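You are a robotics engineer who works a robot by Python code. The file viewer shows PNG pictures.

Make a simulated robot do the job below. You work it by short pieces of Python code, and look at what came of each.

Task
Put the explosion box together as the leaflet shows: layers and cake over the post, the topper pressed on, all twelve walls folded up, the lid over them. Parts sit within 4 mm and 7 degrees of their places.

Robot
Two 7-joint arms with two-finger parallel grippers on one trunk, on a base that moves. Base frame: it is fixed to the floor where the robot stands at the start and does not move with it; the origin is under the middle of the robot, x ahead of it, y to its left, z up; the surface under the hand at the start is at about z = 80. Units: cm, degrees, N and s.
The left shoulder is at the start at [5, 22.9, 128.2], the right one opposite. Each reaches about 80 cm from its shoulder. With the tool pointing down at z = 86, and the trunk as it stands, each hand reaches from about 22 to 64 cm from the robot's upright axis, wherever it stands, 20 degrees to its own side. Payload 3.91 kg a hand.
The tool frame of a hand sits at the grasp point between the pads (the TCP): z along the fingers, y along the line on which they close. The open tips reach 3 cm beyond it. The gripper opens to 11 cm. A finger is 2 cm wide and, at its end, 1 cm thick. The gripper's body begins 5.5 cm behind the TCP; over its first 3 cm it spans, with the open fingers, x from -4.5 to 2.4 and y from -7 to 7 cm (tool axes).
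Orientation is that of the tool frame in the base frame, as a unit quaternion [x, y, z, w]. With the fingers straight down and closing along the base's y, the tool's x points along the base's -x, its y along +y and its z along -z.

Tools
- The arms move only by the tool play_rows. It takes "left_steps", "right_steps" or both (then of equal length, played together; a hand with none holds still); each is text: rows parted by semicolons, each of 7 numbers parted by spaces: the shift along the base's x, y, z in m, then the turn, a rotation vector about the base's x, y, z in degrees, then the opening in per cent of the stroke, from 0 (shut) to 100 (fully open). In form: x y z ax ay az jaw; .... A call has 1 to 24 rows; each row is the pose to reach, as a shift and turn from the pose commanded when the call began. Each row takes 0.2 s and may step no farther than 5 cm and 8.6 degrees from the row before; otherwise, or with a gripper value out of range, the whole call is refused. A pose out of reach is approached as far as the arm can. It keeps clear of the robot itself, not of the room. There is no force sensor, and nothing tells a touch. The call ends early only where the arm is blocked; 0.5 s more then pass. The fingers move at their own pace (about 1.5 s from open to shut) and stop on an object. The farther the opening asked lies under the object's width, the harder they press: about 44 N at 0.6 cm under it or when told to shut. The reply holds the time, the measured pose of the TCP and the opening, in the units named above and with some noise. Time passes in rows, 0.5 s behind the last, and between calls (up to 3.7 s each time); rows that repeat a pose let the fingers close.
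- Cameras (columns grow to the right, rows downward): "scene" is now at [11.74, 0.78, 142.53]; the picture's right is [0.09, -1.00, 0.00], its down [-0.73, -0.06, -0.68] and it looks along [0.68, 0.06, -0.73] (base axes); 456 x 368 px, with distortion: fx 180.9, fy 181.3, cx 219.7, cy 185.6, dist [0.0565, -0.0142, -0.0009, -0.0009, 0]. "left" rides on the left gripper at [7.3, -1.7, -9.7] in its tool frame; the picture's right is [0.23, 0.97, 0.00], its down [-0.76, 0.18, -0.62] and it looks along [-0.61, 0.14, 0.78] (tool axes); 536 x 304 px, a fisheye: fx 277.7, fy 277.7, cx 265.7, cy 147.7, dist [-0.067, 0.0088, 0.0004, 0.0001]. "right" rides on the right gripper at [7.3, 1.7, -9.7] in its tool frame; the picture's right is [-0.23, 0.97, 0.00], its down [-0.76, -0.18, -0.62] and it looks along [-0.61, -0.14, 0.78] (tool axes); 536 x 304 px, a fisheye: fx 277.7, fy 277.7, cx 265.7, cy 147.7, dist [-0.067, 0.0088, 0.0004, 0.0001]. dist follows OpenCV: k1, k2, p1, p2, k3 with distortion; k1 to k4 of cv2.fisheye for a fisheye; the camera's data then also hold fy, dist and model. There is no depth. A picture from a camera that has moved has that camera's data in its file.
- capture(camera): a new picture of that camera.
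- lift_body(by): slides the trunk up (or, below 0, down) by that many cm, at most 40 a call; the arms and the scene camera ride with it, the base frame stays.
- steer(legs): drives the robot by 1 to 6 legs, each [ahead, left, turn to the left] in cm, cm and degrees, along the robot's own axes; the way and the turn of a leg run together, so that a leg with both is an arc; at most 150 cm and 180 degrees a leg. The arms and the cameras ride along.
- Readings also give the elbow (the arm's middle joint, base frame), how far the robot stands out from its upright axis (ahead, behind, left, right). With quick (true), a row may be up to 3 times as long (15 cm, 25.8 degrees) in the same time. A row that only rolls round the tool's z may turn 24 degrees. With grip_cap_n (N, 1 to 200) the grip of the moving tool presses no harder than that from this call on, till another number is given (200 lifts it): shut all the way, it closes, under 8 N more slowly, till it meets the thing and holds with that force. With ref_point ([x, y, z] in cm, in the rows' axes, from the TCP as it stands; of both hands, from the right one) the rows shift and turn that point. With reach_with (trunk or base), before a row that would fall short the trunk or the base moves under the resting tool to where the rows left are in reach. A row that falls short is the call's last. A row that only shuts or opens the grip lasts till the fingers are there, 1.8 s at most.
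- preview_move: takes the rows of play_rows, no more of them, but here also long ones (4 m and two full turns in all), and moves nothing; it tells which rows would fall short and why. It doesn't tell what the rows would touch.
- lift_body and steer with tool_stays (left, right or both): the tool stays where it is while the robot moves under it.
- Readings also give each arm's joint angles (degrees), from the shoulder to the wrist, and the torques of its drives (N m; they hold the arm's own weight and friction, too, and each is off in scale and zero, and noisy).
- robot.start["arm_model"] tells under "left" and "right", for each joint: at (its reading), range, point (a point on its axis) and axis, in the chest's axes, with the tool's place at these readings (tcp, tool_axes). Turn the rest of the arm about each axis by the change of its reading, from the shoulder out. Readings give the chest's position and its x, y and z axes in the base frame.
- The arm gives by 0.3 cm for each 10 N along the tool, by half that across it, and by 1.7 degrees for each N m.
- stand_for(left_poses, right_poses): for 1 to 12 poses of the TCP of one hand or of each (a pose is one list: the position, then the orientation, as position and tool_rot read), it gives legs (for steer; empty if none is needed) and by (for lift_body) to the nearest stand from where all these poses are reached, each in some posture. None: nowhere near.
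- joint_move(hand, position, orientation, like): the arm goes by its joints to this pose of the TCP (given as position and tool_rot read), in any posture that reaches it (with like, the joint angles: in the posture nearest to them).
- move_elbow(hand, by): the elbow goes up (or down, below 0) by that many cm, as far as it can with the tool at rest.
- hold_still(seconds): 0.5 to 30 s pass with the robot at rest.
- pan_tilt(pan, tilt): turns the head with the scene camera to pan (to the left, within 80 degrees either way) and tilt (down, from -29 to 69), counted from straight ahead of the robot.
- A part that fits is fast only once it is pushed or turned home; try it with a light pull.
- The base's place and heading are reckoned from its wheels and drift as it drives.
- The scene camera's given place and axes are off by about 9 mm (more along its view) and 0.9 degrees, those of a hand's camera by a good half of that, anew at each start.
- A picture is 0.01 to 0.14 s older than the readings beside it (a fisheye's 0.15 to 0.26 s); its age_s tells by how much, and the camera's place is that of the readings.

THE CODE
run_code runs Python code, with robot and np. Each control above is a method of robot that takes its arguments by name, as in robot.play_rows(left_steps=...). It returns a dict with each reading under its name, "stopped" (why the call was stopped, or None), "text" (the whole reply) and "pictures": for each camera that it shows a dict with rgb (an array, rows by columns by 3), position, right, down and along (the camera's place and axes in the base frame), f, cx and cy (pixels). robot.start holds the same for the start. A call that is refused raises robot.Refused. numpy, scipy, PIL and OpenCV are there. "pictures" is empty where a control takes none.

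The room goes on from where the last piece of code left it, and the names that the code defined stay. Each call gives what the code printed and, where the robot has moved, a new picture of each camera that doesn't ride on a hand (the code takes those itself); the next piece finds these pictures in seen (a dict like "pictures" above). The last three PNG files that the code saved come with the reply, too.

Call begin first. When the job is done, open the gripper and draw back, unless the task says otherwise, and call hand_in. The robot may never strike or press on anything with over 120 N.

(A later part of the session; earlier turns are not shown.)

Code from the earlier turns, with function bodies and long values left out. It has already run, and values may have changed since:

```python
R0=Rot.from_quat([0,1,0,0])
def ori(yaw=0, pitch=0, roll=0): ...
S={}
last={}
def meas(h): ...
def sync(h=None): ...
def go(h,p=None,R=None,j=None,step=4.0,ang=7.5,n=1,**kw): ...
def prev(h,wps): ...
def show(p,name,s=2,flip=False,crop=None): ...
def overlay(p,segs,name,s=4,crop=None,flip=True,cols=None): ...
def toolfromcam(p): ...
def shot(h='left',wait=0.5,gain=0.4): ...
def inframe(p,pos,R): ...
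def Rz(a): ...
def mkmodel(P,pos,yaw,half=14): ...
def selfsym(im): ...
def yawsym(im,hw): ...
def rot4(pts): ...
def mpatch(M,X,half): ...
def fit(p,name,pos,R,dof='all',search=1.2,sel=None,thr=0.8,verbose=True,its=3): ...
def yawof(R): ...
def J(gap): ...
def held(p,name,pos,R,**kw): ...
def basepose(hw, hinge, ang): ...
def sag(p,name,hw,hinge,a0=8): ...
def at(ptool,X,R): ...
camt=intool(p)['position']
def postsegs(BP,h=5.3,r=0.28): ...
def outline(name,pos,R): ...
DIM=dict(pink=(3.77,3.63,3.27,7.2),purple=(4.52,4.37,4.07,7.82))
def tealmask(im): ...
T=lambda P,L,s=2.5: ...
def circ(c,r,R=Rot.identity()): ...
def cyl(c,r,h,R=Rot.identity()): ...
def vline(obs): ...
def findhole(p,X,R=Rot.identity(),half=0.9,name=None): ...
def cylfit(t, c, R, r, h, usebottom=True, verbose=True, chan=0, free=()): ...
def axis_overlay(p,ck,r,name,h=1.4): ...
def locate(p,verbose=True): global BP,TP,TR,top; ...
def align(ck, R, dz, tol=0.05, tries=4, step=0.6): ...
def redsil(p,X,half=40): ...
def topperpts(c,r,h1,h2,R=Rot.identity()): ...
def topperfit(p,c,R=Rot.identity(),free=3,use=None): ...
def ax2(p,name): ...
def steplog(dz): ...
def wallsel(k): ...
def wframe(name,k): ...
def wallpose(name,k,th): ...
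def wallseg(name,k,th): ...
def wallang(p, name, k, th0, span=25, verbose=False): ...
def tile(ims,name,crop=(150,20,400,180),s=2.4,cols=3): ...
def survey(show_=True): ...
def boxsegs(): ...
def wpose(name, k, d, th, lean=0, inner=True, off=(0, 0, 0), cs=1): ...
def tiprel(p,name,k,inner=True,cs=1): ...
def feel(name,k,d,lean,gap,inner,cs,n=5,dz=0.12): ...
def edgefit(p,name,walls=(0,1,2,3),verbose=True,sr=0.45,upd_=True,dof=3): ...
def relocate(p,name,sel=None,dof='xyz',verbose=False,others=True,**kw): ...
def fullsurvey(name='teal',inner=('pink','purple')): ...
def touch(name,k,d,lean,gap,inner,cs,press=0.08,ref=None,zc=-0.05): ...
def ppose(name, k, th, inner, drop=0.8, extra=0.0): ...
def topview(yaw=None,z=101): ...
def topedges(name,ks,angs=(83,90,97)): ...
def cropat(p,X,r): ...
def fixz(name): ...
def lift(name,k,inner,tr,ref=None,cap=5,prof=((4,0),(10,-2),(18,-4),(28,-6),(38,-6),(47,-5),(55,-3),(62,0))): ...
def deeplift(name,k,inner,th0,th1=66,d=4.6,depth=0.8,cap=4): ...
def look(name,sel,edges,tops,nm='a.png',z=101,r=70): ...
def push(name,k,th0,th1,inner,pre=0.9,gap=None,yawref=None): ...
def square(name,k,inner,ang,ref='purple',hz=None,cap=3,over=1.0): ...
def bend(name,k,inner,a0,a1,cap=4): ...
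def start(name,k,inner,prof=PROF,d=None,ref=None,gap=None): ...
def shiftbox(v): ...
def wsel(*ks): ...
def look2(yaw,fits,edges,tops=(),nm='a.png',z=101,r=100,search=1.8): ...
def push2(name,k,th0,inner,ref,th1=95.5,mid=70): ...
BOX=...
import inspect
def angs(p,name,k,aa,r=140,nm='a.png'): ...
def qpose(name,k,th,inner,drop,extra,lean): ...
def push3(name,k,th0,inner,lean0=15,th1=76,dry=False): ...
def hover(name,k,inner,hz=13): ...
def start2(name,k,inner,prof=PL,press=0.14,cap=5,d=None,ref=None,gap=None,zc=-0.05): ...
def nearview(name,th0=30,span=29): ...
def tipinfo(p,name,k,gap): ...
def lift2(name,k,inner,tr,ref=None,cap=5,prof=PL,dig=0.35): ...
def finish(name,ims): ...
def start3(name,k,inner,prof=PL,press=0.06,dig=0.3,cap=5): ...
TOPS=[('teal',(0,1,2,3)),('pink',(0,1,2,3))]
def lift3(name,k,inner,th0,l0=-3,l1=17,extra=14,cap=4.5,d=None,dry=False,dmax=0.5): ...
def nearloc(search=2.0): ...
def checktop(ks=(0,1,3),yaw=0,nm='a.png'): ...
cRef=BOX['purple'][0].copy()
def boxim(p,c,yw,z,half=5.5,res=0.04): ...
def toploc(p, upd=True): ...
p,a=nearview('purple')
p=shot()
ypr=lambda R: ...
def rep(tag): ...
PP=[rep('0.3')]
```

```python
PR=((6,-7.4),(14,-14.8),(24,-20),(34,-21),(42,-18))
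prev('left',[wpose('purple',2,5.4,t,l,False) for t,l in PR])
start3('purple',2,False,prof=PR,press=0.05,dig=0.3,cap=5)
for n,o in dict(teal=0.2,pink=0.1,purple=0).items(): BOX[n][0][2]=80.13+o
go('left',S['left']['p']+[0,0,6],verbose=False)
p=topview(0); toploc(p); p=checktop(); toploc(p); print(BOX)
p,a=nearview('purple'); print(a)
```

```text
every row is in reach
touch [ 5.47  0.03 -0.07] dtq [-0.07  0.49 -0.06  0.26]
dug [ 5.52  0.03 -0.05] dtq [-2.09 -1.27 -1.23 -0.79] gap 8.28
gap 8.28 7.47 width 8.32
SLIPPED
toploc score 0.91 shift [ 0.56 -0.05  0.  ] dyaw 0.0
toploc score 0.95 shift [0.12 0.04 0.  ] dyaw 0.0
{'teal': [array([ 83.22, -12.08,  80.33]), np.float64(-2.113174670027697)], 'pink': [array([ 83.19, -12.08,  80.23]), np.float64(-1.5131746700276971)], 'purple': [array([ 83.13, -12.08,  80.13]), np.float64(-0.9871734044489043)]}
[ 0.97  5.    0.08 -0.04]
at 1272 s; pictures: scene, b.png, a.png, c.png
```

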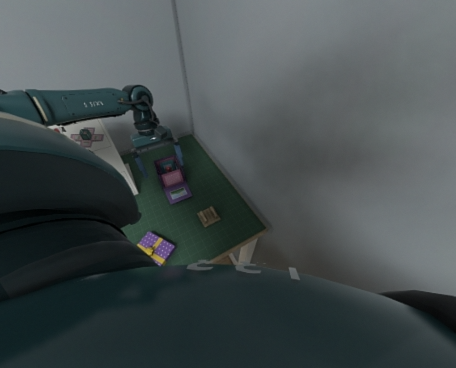

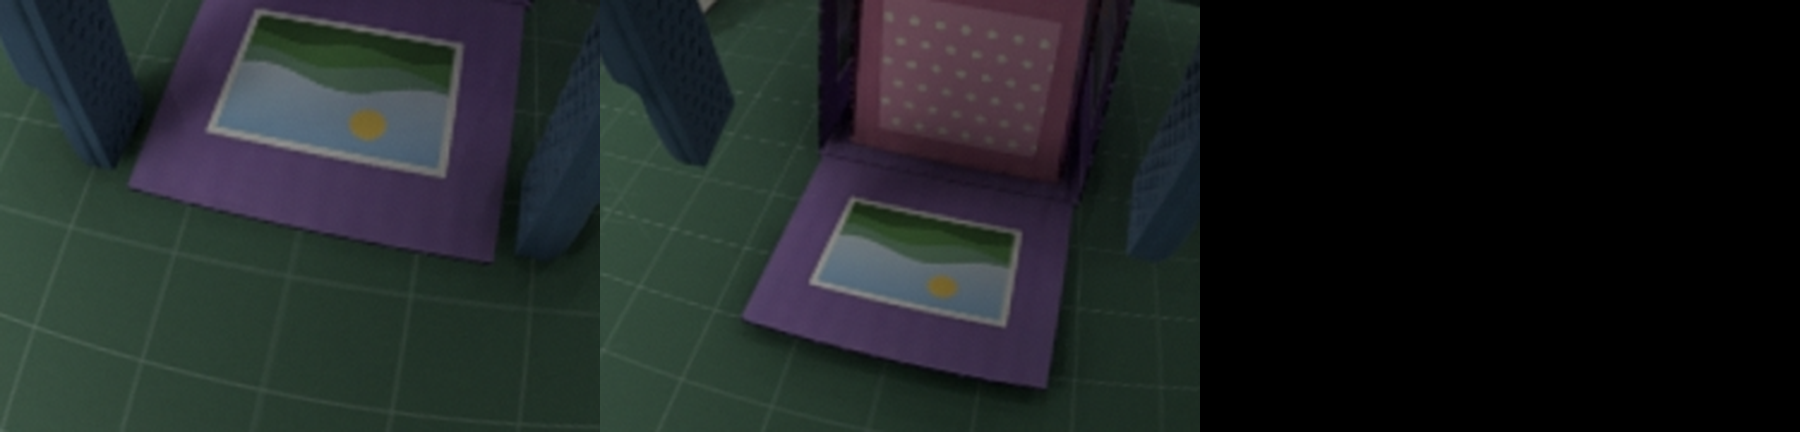

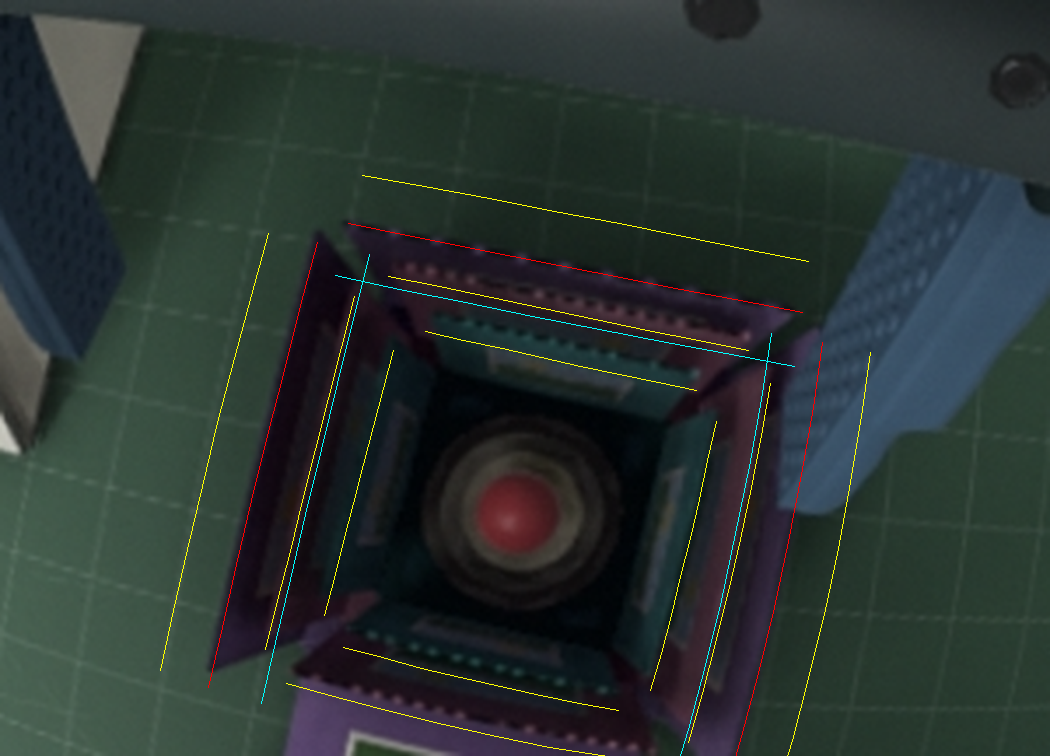

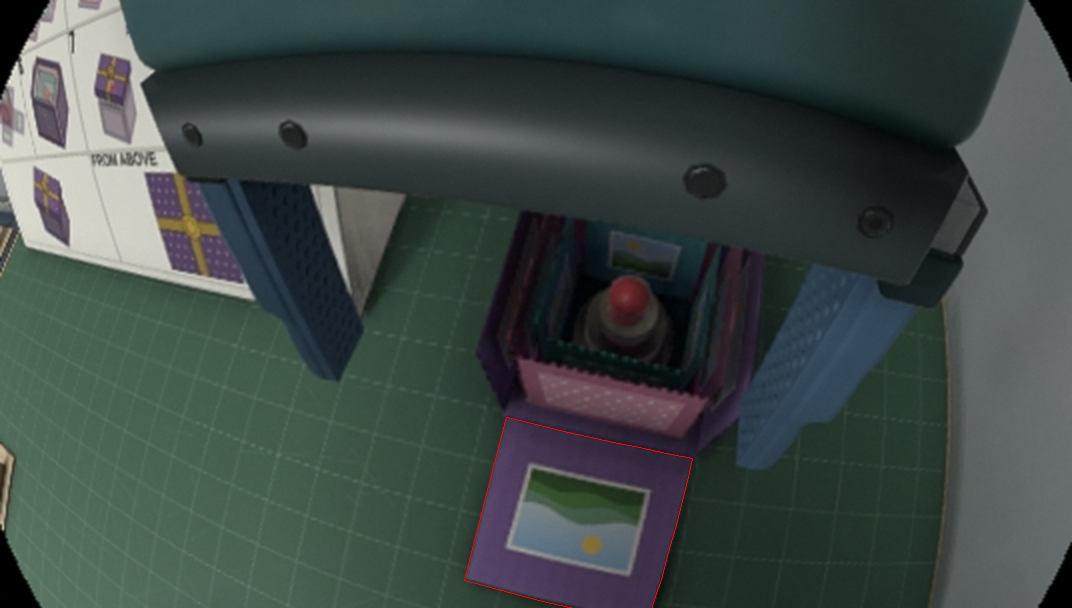

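```python
def flapfit(p,name,k,th0):
    pos,R=wallpose(name,k,th0); f=fit(p,name,pos,R,'all',sel=wallsel(k),thr=0.7,verbose=False,search=0.8)
    u=Rz(90*k).apply([1,0,0]); d=f[1].apply(u); Hh=f[0]+f[1].apply(u*DIM[name][0]); print('angle',round(np.degrees(np.arcsin(d[2])),1),'hinge',Hh,'expected',wframe(name,k)[0],'yaw',round(np.degrees(np.arctan2(d[1],d[0]))%360,1)); return f,Hh
shiftbox([0.1,0,0])
hover('purple',2,False,10)
go('left',*wpose('purple',2,5.42,0,0,False,(0,0,2.0)),step=2,verbose=False); go('left',n=3,verbose=False)
p=shot(); f,Hh=flapfit(p,'purple',2,5); show(p,'a.png',4,flip=True,crop=(150,0,400,180))
```

```text
angle 4.0 hinge [ 78.79 -12.    80.08] expected [ 78.71 -12.    80.13] yaw 179.0
at 1276 s; pictures: scene, a.png
```

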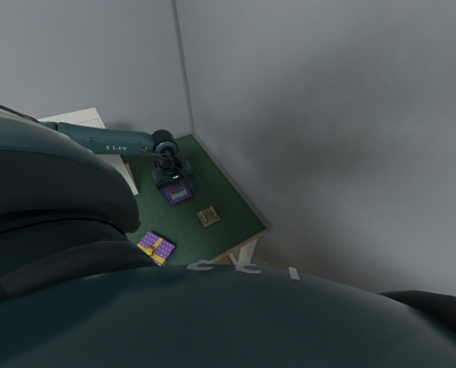

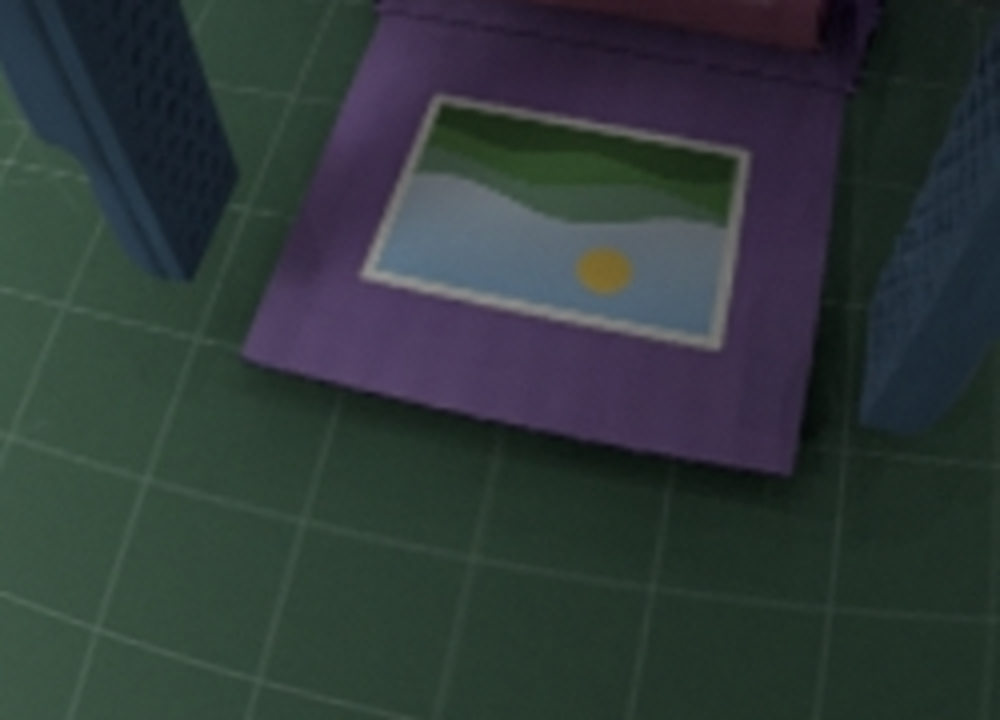

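```python
shiftbox([0.08,0,0])
for n,o in dict(teal=0.2,pink=0.1,purple=0).items(): BOX[n][0][2]=80.0+o
lift3('purple',2,False,4.0,l0=0,l1=22,extra=12,d=5.6)
for n,o in dict(teal=0.2,pink=0.1,purple=0).items(): BOX[n][0][2]=80.13+o
go('left',S['left']['p']+[0,0,3],verbose=False)
p=topview(0); toploc(p); p=checktop(); toploc(p); print(BOX)
p,a=nearview('purple'); print(a); f,Hh=flapfit(p,'purple',2,a[1])
```

```text
seen [ 0.96  4.    0.   -0.04] dep 0.39
gap 8.27 8.26 width 8.31
toploc score 0.88 shift [ 0.48 -0.05  0.  ] dyaw -0.5
toploc score 0.94 shift [ 0.08 -0.04  0.  ] dyaw 0.0
{'teal': [array([ 83.96, -12.17,  80.33]), np.float64(-2.613174670027697)], 'pink': [array([ 83.93, -12.17,  80.23]), np.float64(-2.013174670027697)], 'purple': [array([ 83.87, -12.17,  80.13]), np.float64(-1.4871734044489044)]}
[ 0.97 15.    0.12  0.08]
angle 15.3 hinge [ 79.46 -11.99  80.1 ] expected [ 79.35 -12.06  80.13] yaw 178.4
at 1292 s; pictures: scene, b.png, a.png, c.png
```

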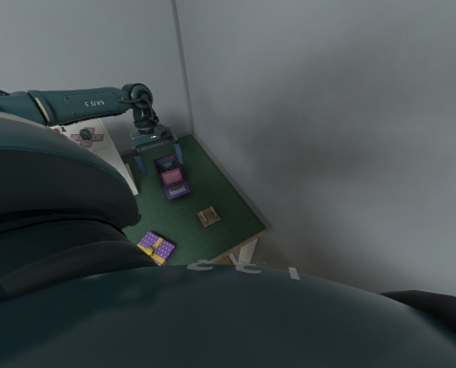

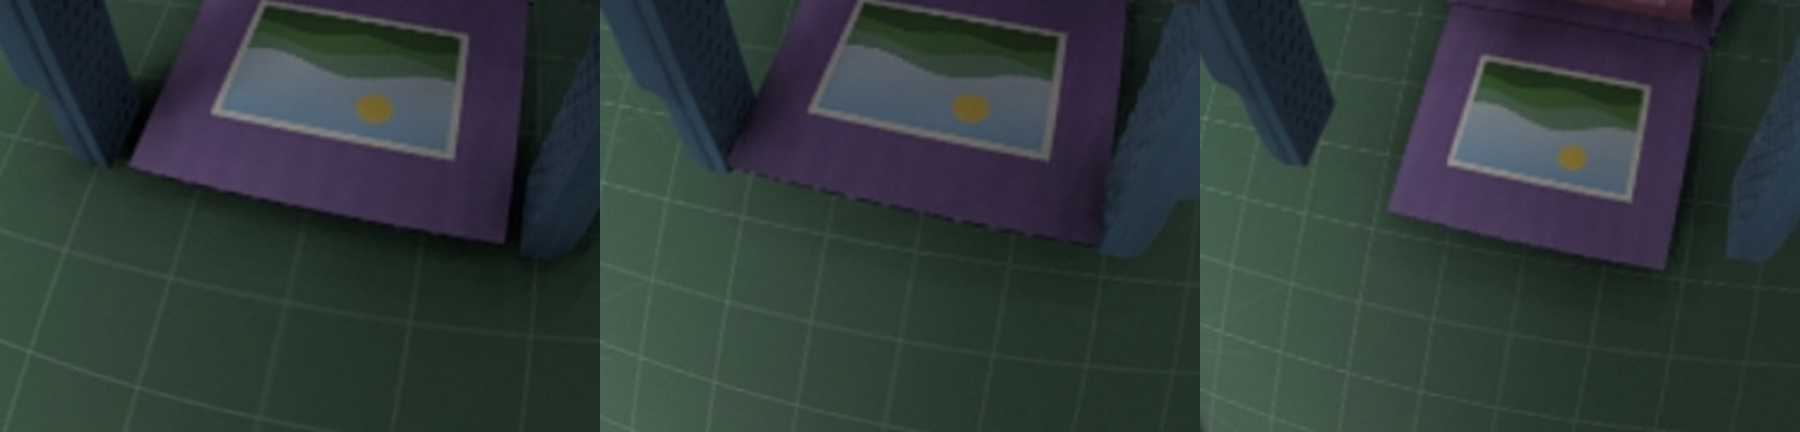

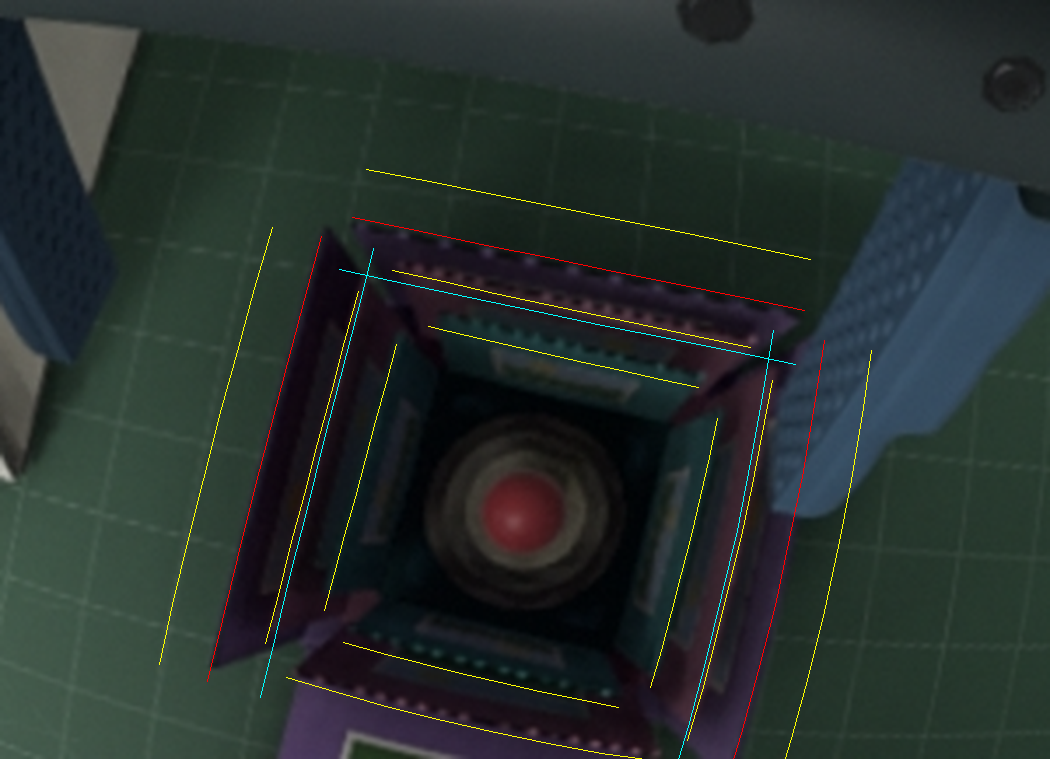

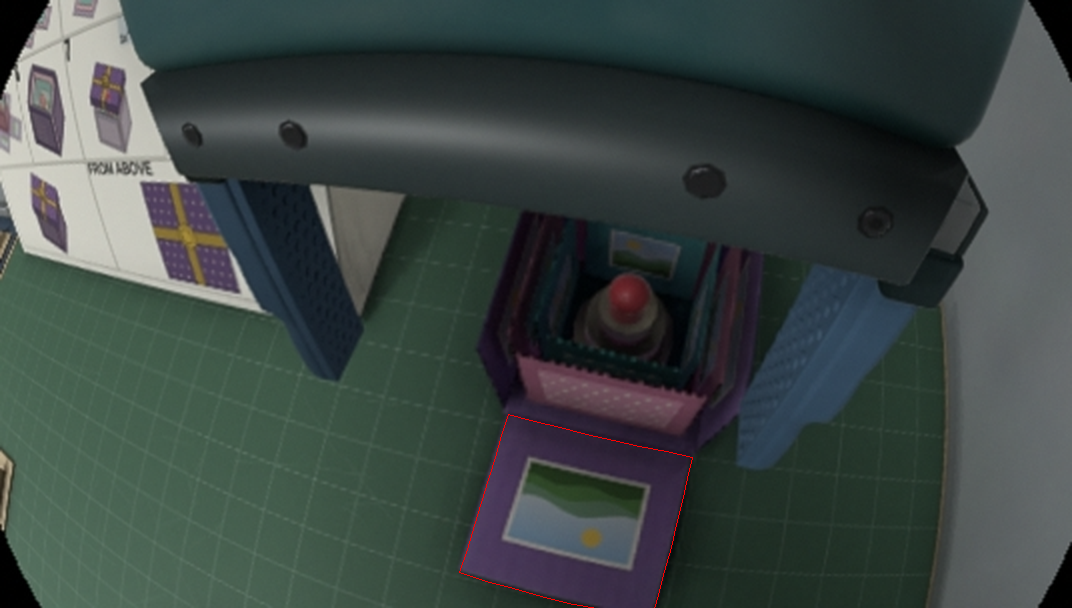

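```python
shiftbox([0.1,0.05,0])
for n,o in dict(teal=0.2,pink=0.1,purple=0).items(): BOX[n][0][2]=80.08+o
lift3('purple',2,False,15.3,l0=-16,l1=20,extra=1,d=5.4,dry=True,dmax=0.6)
lift3('purple',2,False,15.3,l0=-16,l1=20,extra=1,d=5.4,dmax=0.6)
for n,o in dict(teal=0.2,pink=0.1,purple=0).items(): BOX[n][0][2]=80.13+o
go('left',S['left']['p']+[0,0,3],verbose=False)
p=topview(0); toploc(p); p=checktop(); toploc(p); print(BOX)
p,a=nearview('purple'); print(a); f,Hh=flapfit(p,'purple',2,a[1])
```

```text
every row is in reach
seen [ 0.93 15.3   0.16 -0.04] dep 0.6
gap 8.27 8.27 width 8.33
toploc score 0.92 shift [ 0.15 -0.13  0.  ] dyaw -1.0
toploc score 0.94 shift [0.   0.04 0.  ] dyaw 0.0
{'teal': [array([ 84.22, -12.21,  80.33]), np.float64(-3.613174670027697)], 'pink': [array([ 84.19, -12.21,  80.23]), np.float64(-3.013174670027697)], 'purple': [array([ 84.12, -12.21,  80.13]), np.float64(-2.4871734044489044)]}
[ 0.94 39.    0.28 -0.08]
angle 39.3 hinge [ 79.81 -12.09  80.03] expected [ 79.61 -12.01  80.13] yaw 177.6
at 1310 s; pictures: scene, b.png, a.png, c.png
```

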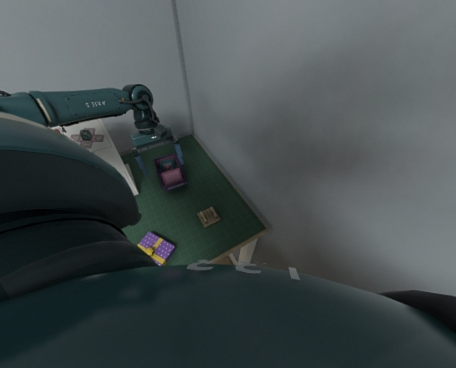

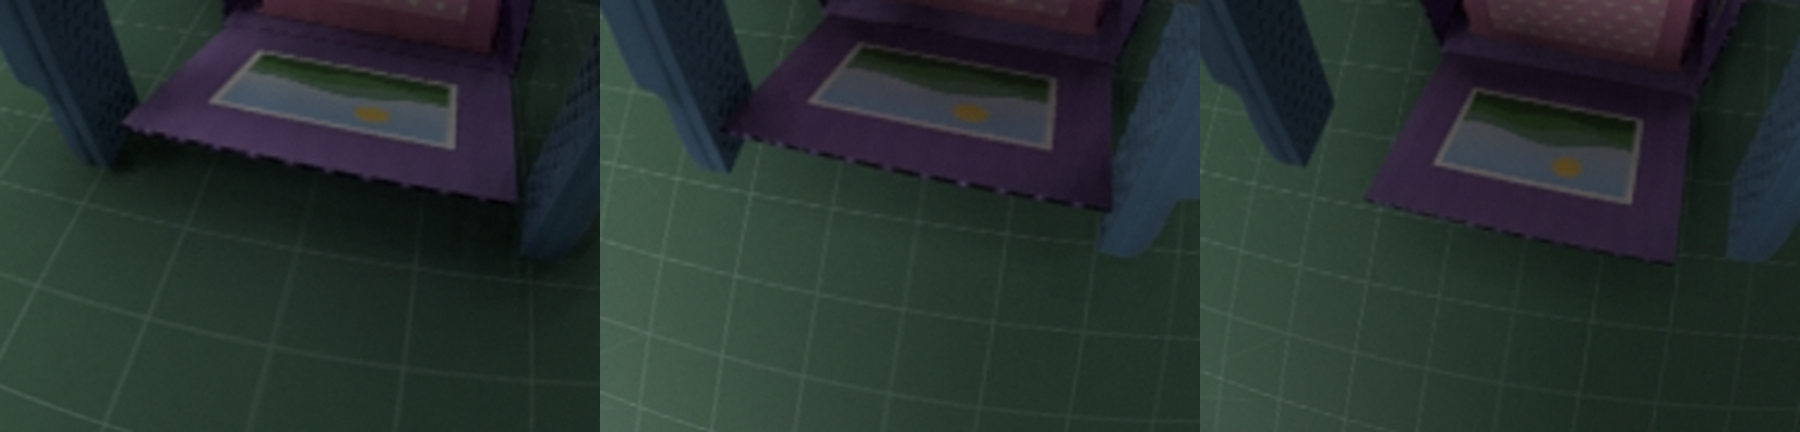

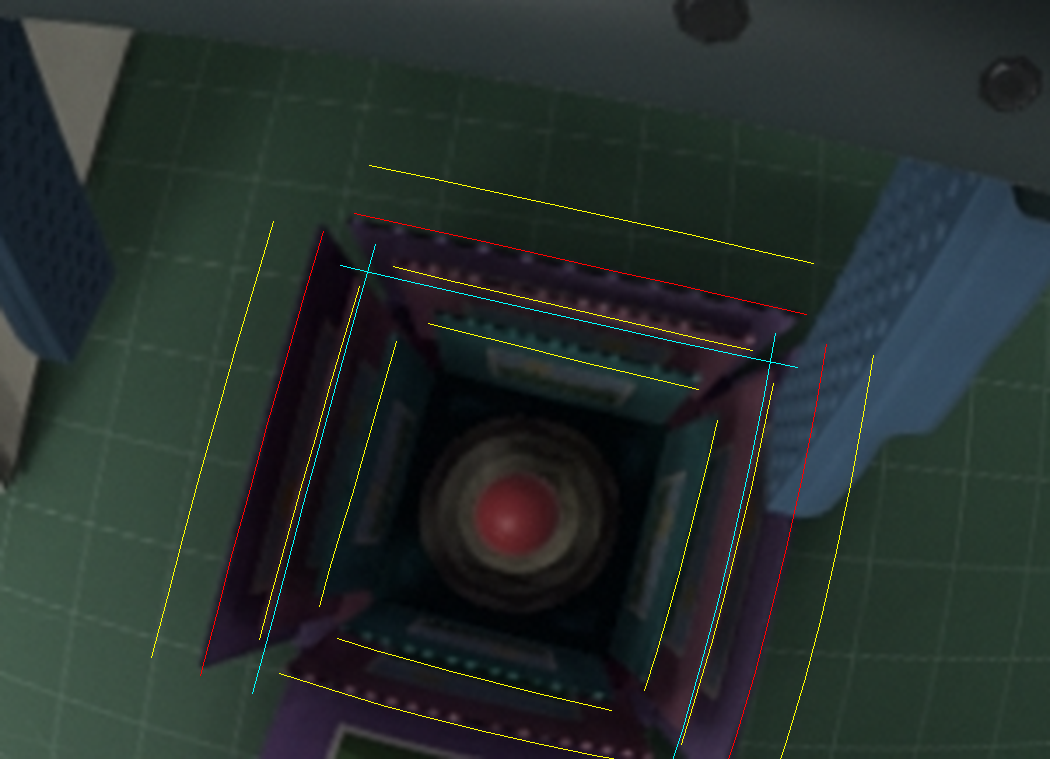

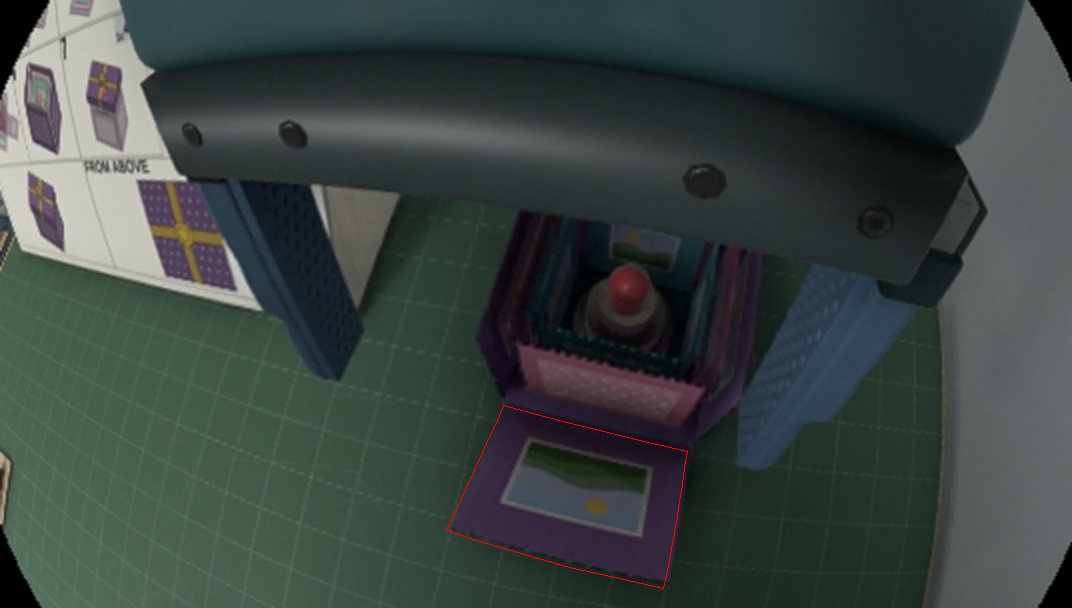

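```python
cRef[0]+=0.08; shiftbox([0.13,-0.03,0])
push3('purple',2,39,False,0)
p=topview(-2); toploc(p); p=checktop(yaw=-2); toploc(p); print(BOX)
a=wallang(p,'purple',2,62,16); print(a); angs(p,'purple',2,(55,65,75),r=170,nm='c.png')
```

```text
drop 1.6
toploc score 0.95 shift [ 0.12 -0.01  0.  ] dyaw 0.0
toploc score 0.95 shift [0. 0. 0.] dyaw 0.0
{'teal': [array([ 84.47, -12.24,  80.33]), np.float64(-3.613174670027697)], 'pink': [array([ 84.44, -12.24,  80.23]), np.float64(-3.013174670027697)], 'purple': [array([ 84.37, -12.25,  80.13]), np.float64(-2.4871734044489044)]}
[ 0.04 46.   -0.4   0.36]
at 1326 s; pictures: scene, b.png, a.png, c.png
```

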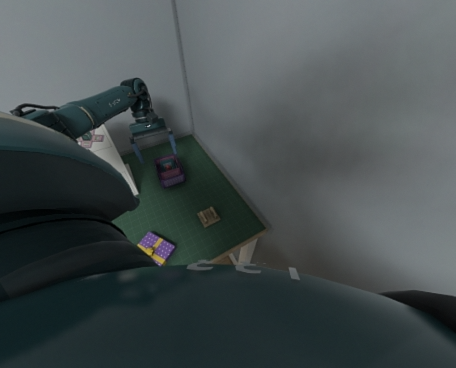

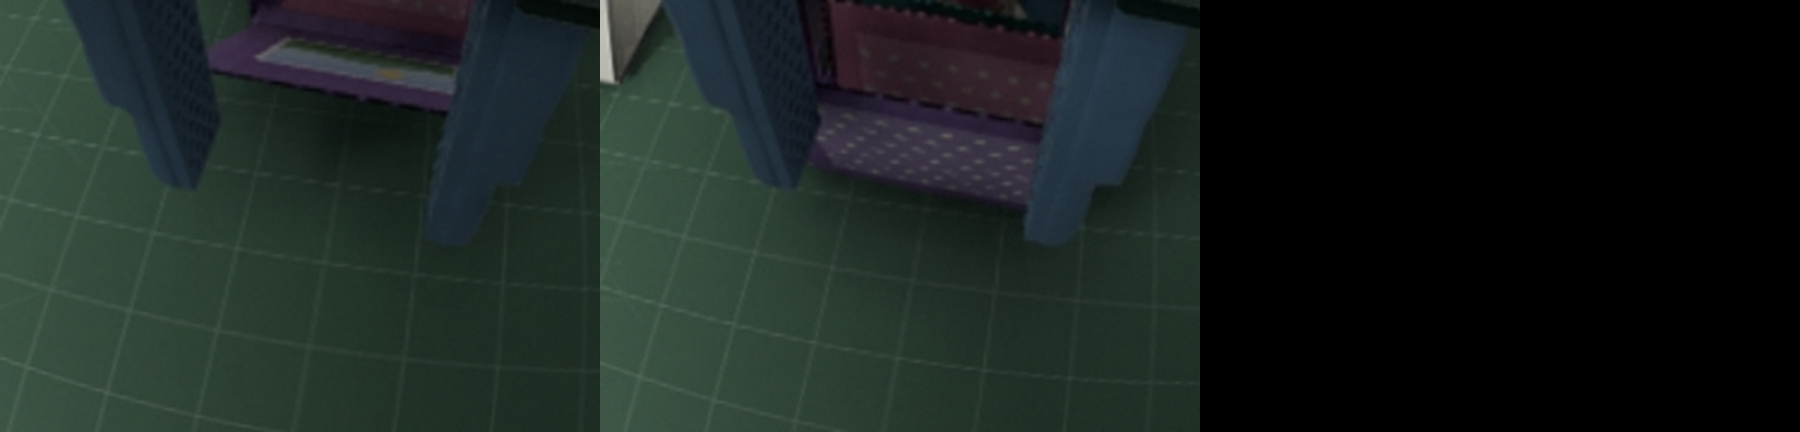

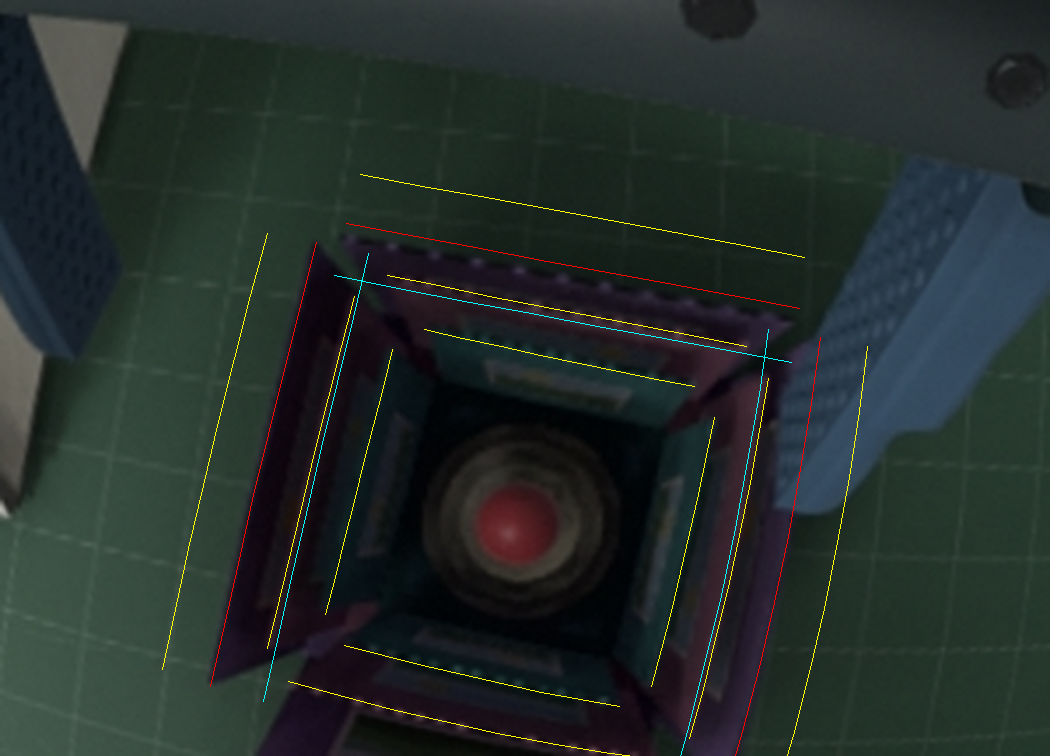

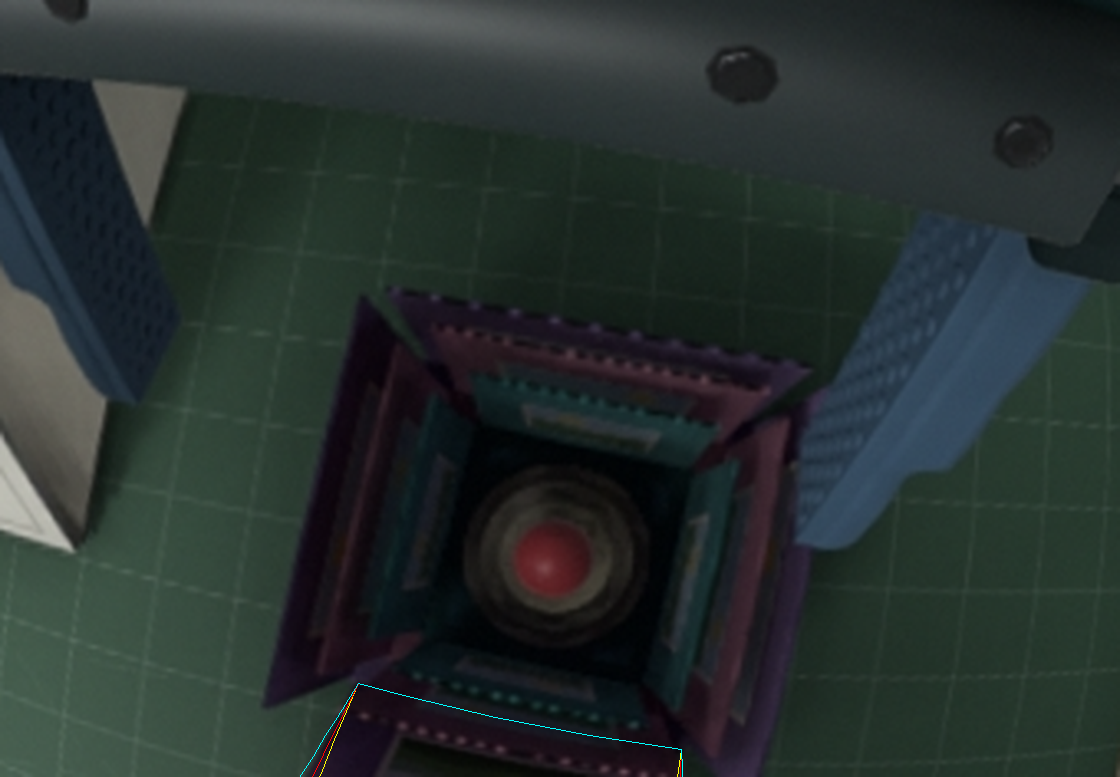

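```python
pp=push('purple',2,63,95.8,False,pre=0.8)
def topview2(yaw,pitch=-27,z=107):
    c=BOX['purple'][0]; R_=ori(yaw,pitch)
    go('left',at(camt,[c[0],c[1],z],R_),R_,100,verbose=False); go('left',n=3,verbose=False); return shot()
p=topview(-2); toploc(p)
p=topview2(-2); o=[];c=[]
for n_,kk in TOPS+[('purple',(0,1,2,3))]:
    o1,c1=topedges(n_,kk,(83,90,97) if n_=='purple' else (90,)); o+=o1; c+=c1
overlay(p,o,'a.png',4.5,crop=cropat(p,BOX['teal'][0]+[0,0,5],110),cols=c); overlay(p,[],'b.png',4.5,crop=cropat(p,BOX['teal'][0]+[0,0,5],110)); print(BOX)
```

```text
toploc score 0.93 shift [-0.04 -0.04  0.  ] dyaw 0.0
{'teal': [array([ 84.42, -12.28,  80.33]), np.float64(-3.613174670027697)], 'pink': [array([ 84.39, -12.28,  80.23]), np.float64(-3.013174670027697)], 'purple': [array([ 84.33, -12.28,  80.13]), np.float64(-2.4871734044489044)]}
at 1340 s; pictures: scene, a.png, b.png
```

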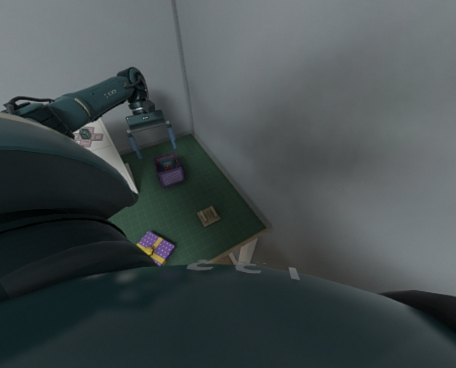

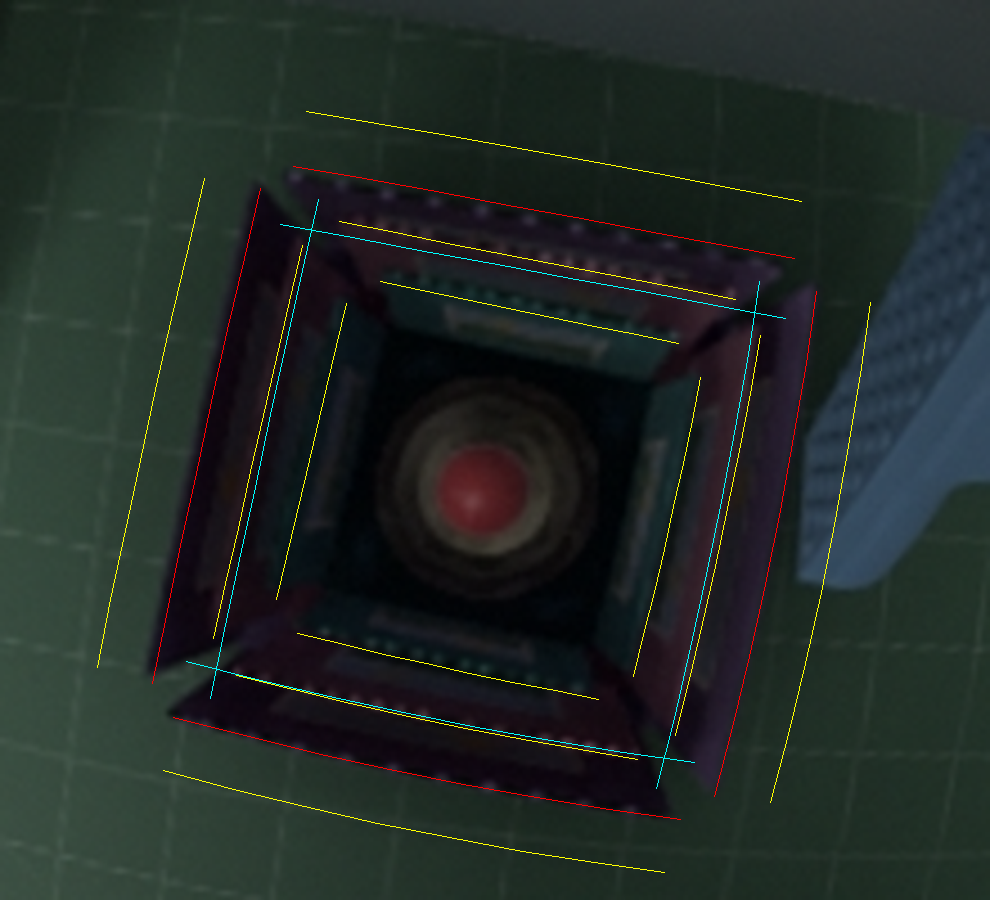

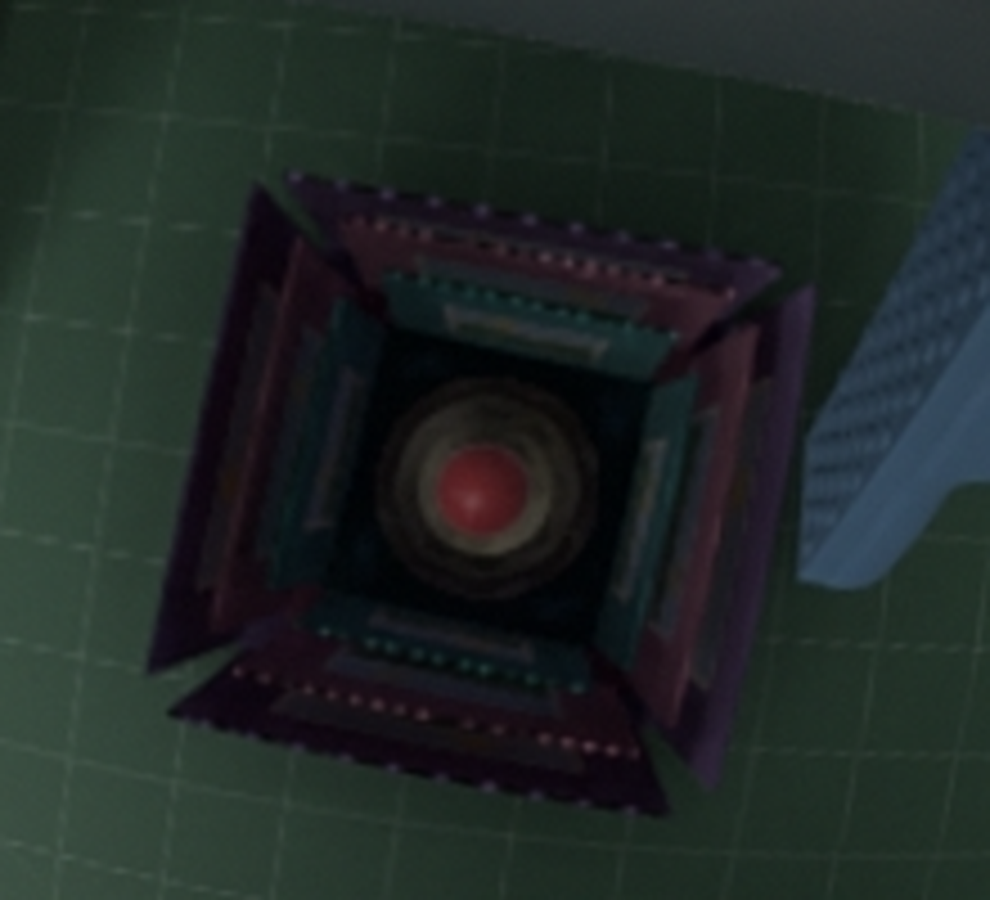

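```python
pBox=p
def campose(X,yaw,pitch):
    R_=ori(yaw,pitch); return at(camt,X,R_),R_
V=[campose([57,2,104],0,-30),campose([62,-6,101],30,-32),campose([54,-3,100],20,-22)]
prev('left',V)
for v in V: print(v[0])
```

```text
every row is in reach
[58.26  3.84 91.96]
[61.8  -3.99 88.92]
[56.11 -0.27 88.25]
at 1340 s; pictures: scene
```

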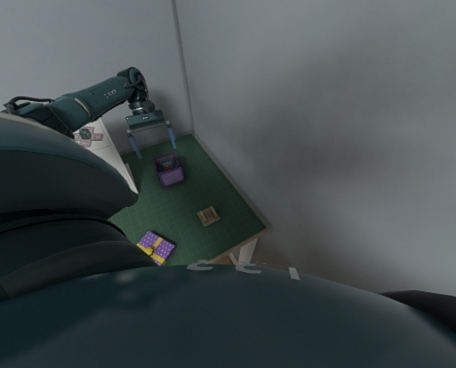

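```python
V=[campose([57,2,105],0,-30),campose([63,-7,103],40,-22),campose([52,-3,103],20,-18)]
PLs=[]
go('left',[70,-8,97],verbose=False)
for v in V:
    go('left',*v,100,verbose=False); go('left',n=3,verbose=False); PLs.append(shot()); print(last['left_joint angles'])
for i,nm in enumerate('abc'): show(PLs[i],nm+'.png',2.5,flip=True)
```

```text
[21.3, 117.1, -72.3, 133.4, -61.6, 46.8, -122.0]
[14.5, 112.6, -62.5, 129.4, -68.4, 29.7, -76.2]
!! None err [ 1.33 -0.46  0.01] [-0.39  0.62  3.3 ]
time_s: 1348.3
left_position: [56.21, -0.45, 91.49]
left_tool_rot: [-0.199, 0.966, -0.034, -0.159]
left_finger_gap: 10.96
left_joint angles: [6.7, 115.8, -61.3, 144.0, -94.8, 27.0, -64.4]
left_joint torques: [3.25, 6.84, 3.15, 1.46, 0.28, 0.17, -0.05]
left_elbow: [67.93, 18.89, 133.62]
left hand out of reach, approached as far as the arm can: row 3 (row 3: joint 4 at its end (1 is at the shoulder); short by 1.8 cm and 3.0 degrees)
right_position: [-2.41, -20.09, 51.22]
right_tool_rot: [0.517, 0.856, 0.001, -0.002]
right_finger_gap: 0.01
right_joint angles: [-33.2, -0.8, 12.9, 71.9, 9.8, -39.9,
Traceback (most recent call last):
  File "code167", line 5, in <module>
    go('left',*v,100,verbose=False); go('left',n=3,verbose=False); PLs.append(shot()); print(last['left_joint angles'])
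    ~~^^^^^^^^^^^^^^^^^^^^^^^^^^^^^
  File "code3", line 46, in go
    return play(h,mkrows(h,[(p,R,j,n)],step,ang),**kw)
  File "code10", line 7, in play
    if r.get('bad') and not ok: raise Bad()
                                ^^^^^^^^^^^
Bad
at 1348 s; pictures: scene
```

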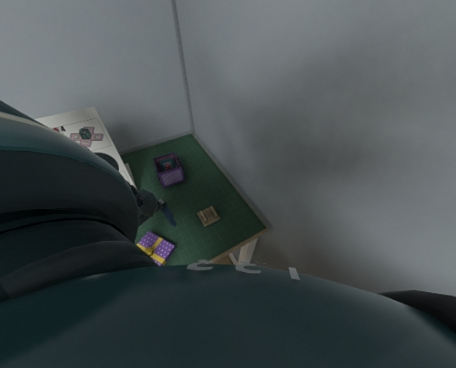

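```python
print(S['left']['p'],meas('left') if False else last['left_position'])
sync('left') if 'h' in inspect.signature(sync).parameters else None
PLs.append(shot())
for i,nm in enumerate('abc'): show(PLs[i],nm+'.png',2.5,flip=True)
```

```text
[56.21 -0.45 91.49] [56.21, -0.45, 91.49]
at 1349 s; pictures: scene, a.png, b.png, c.png
```

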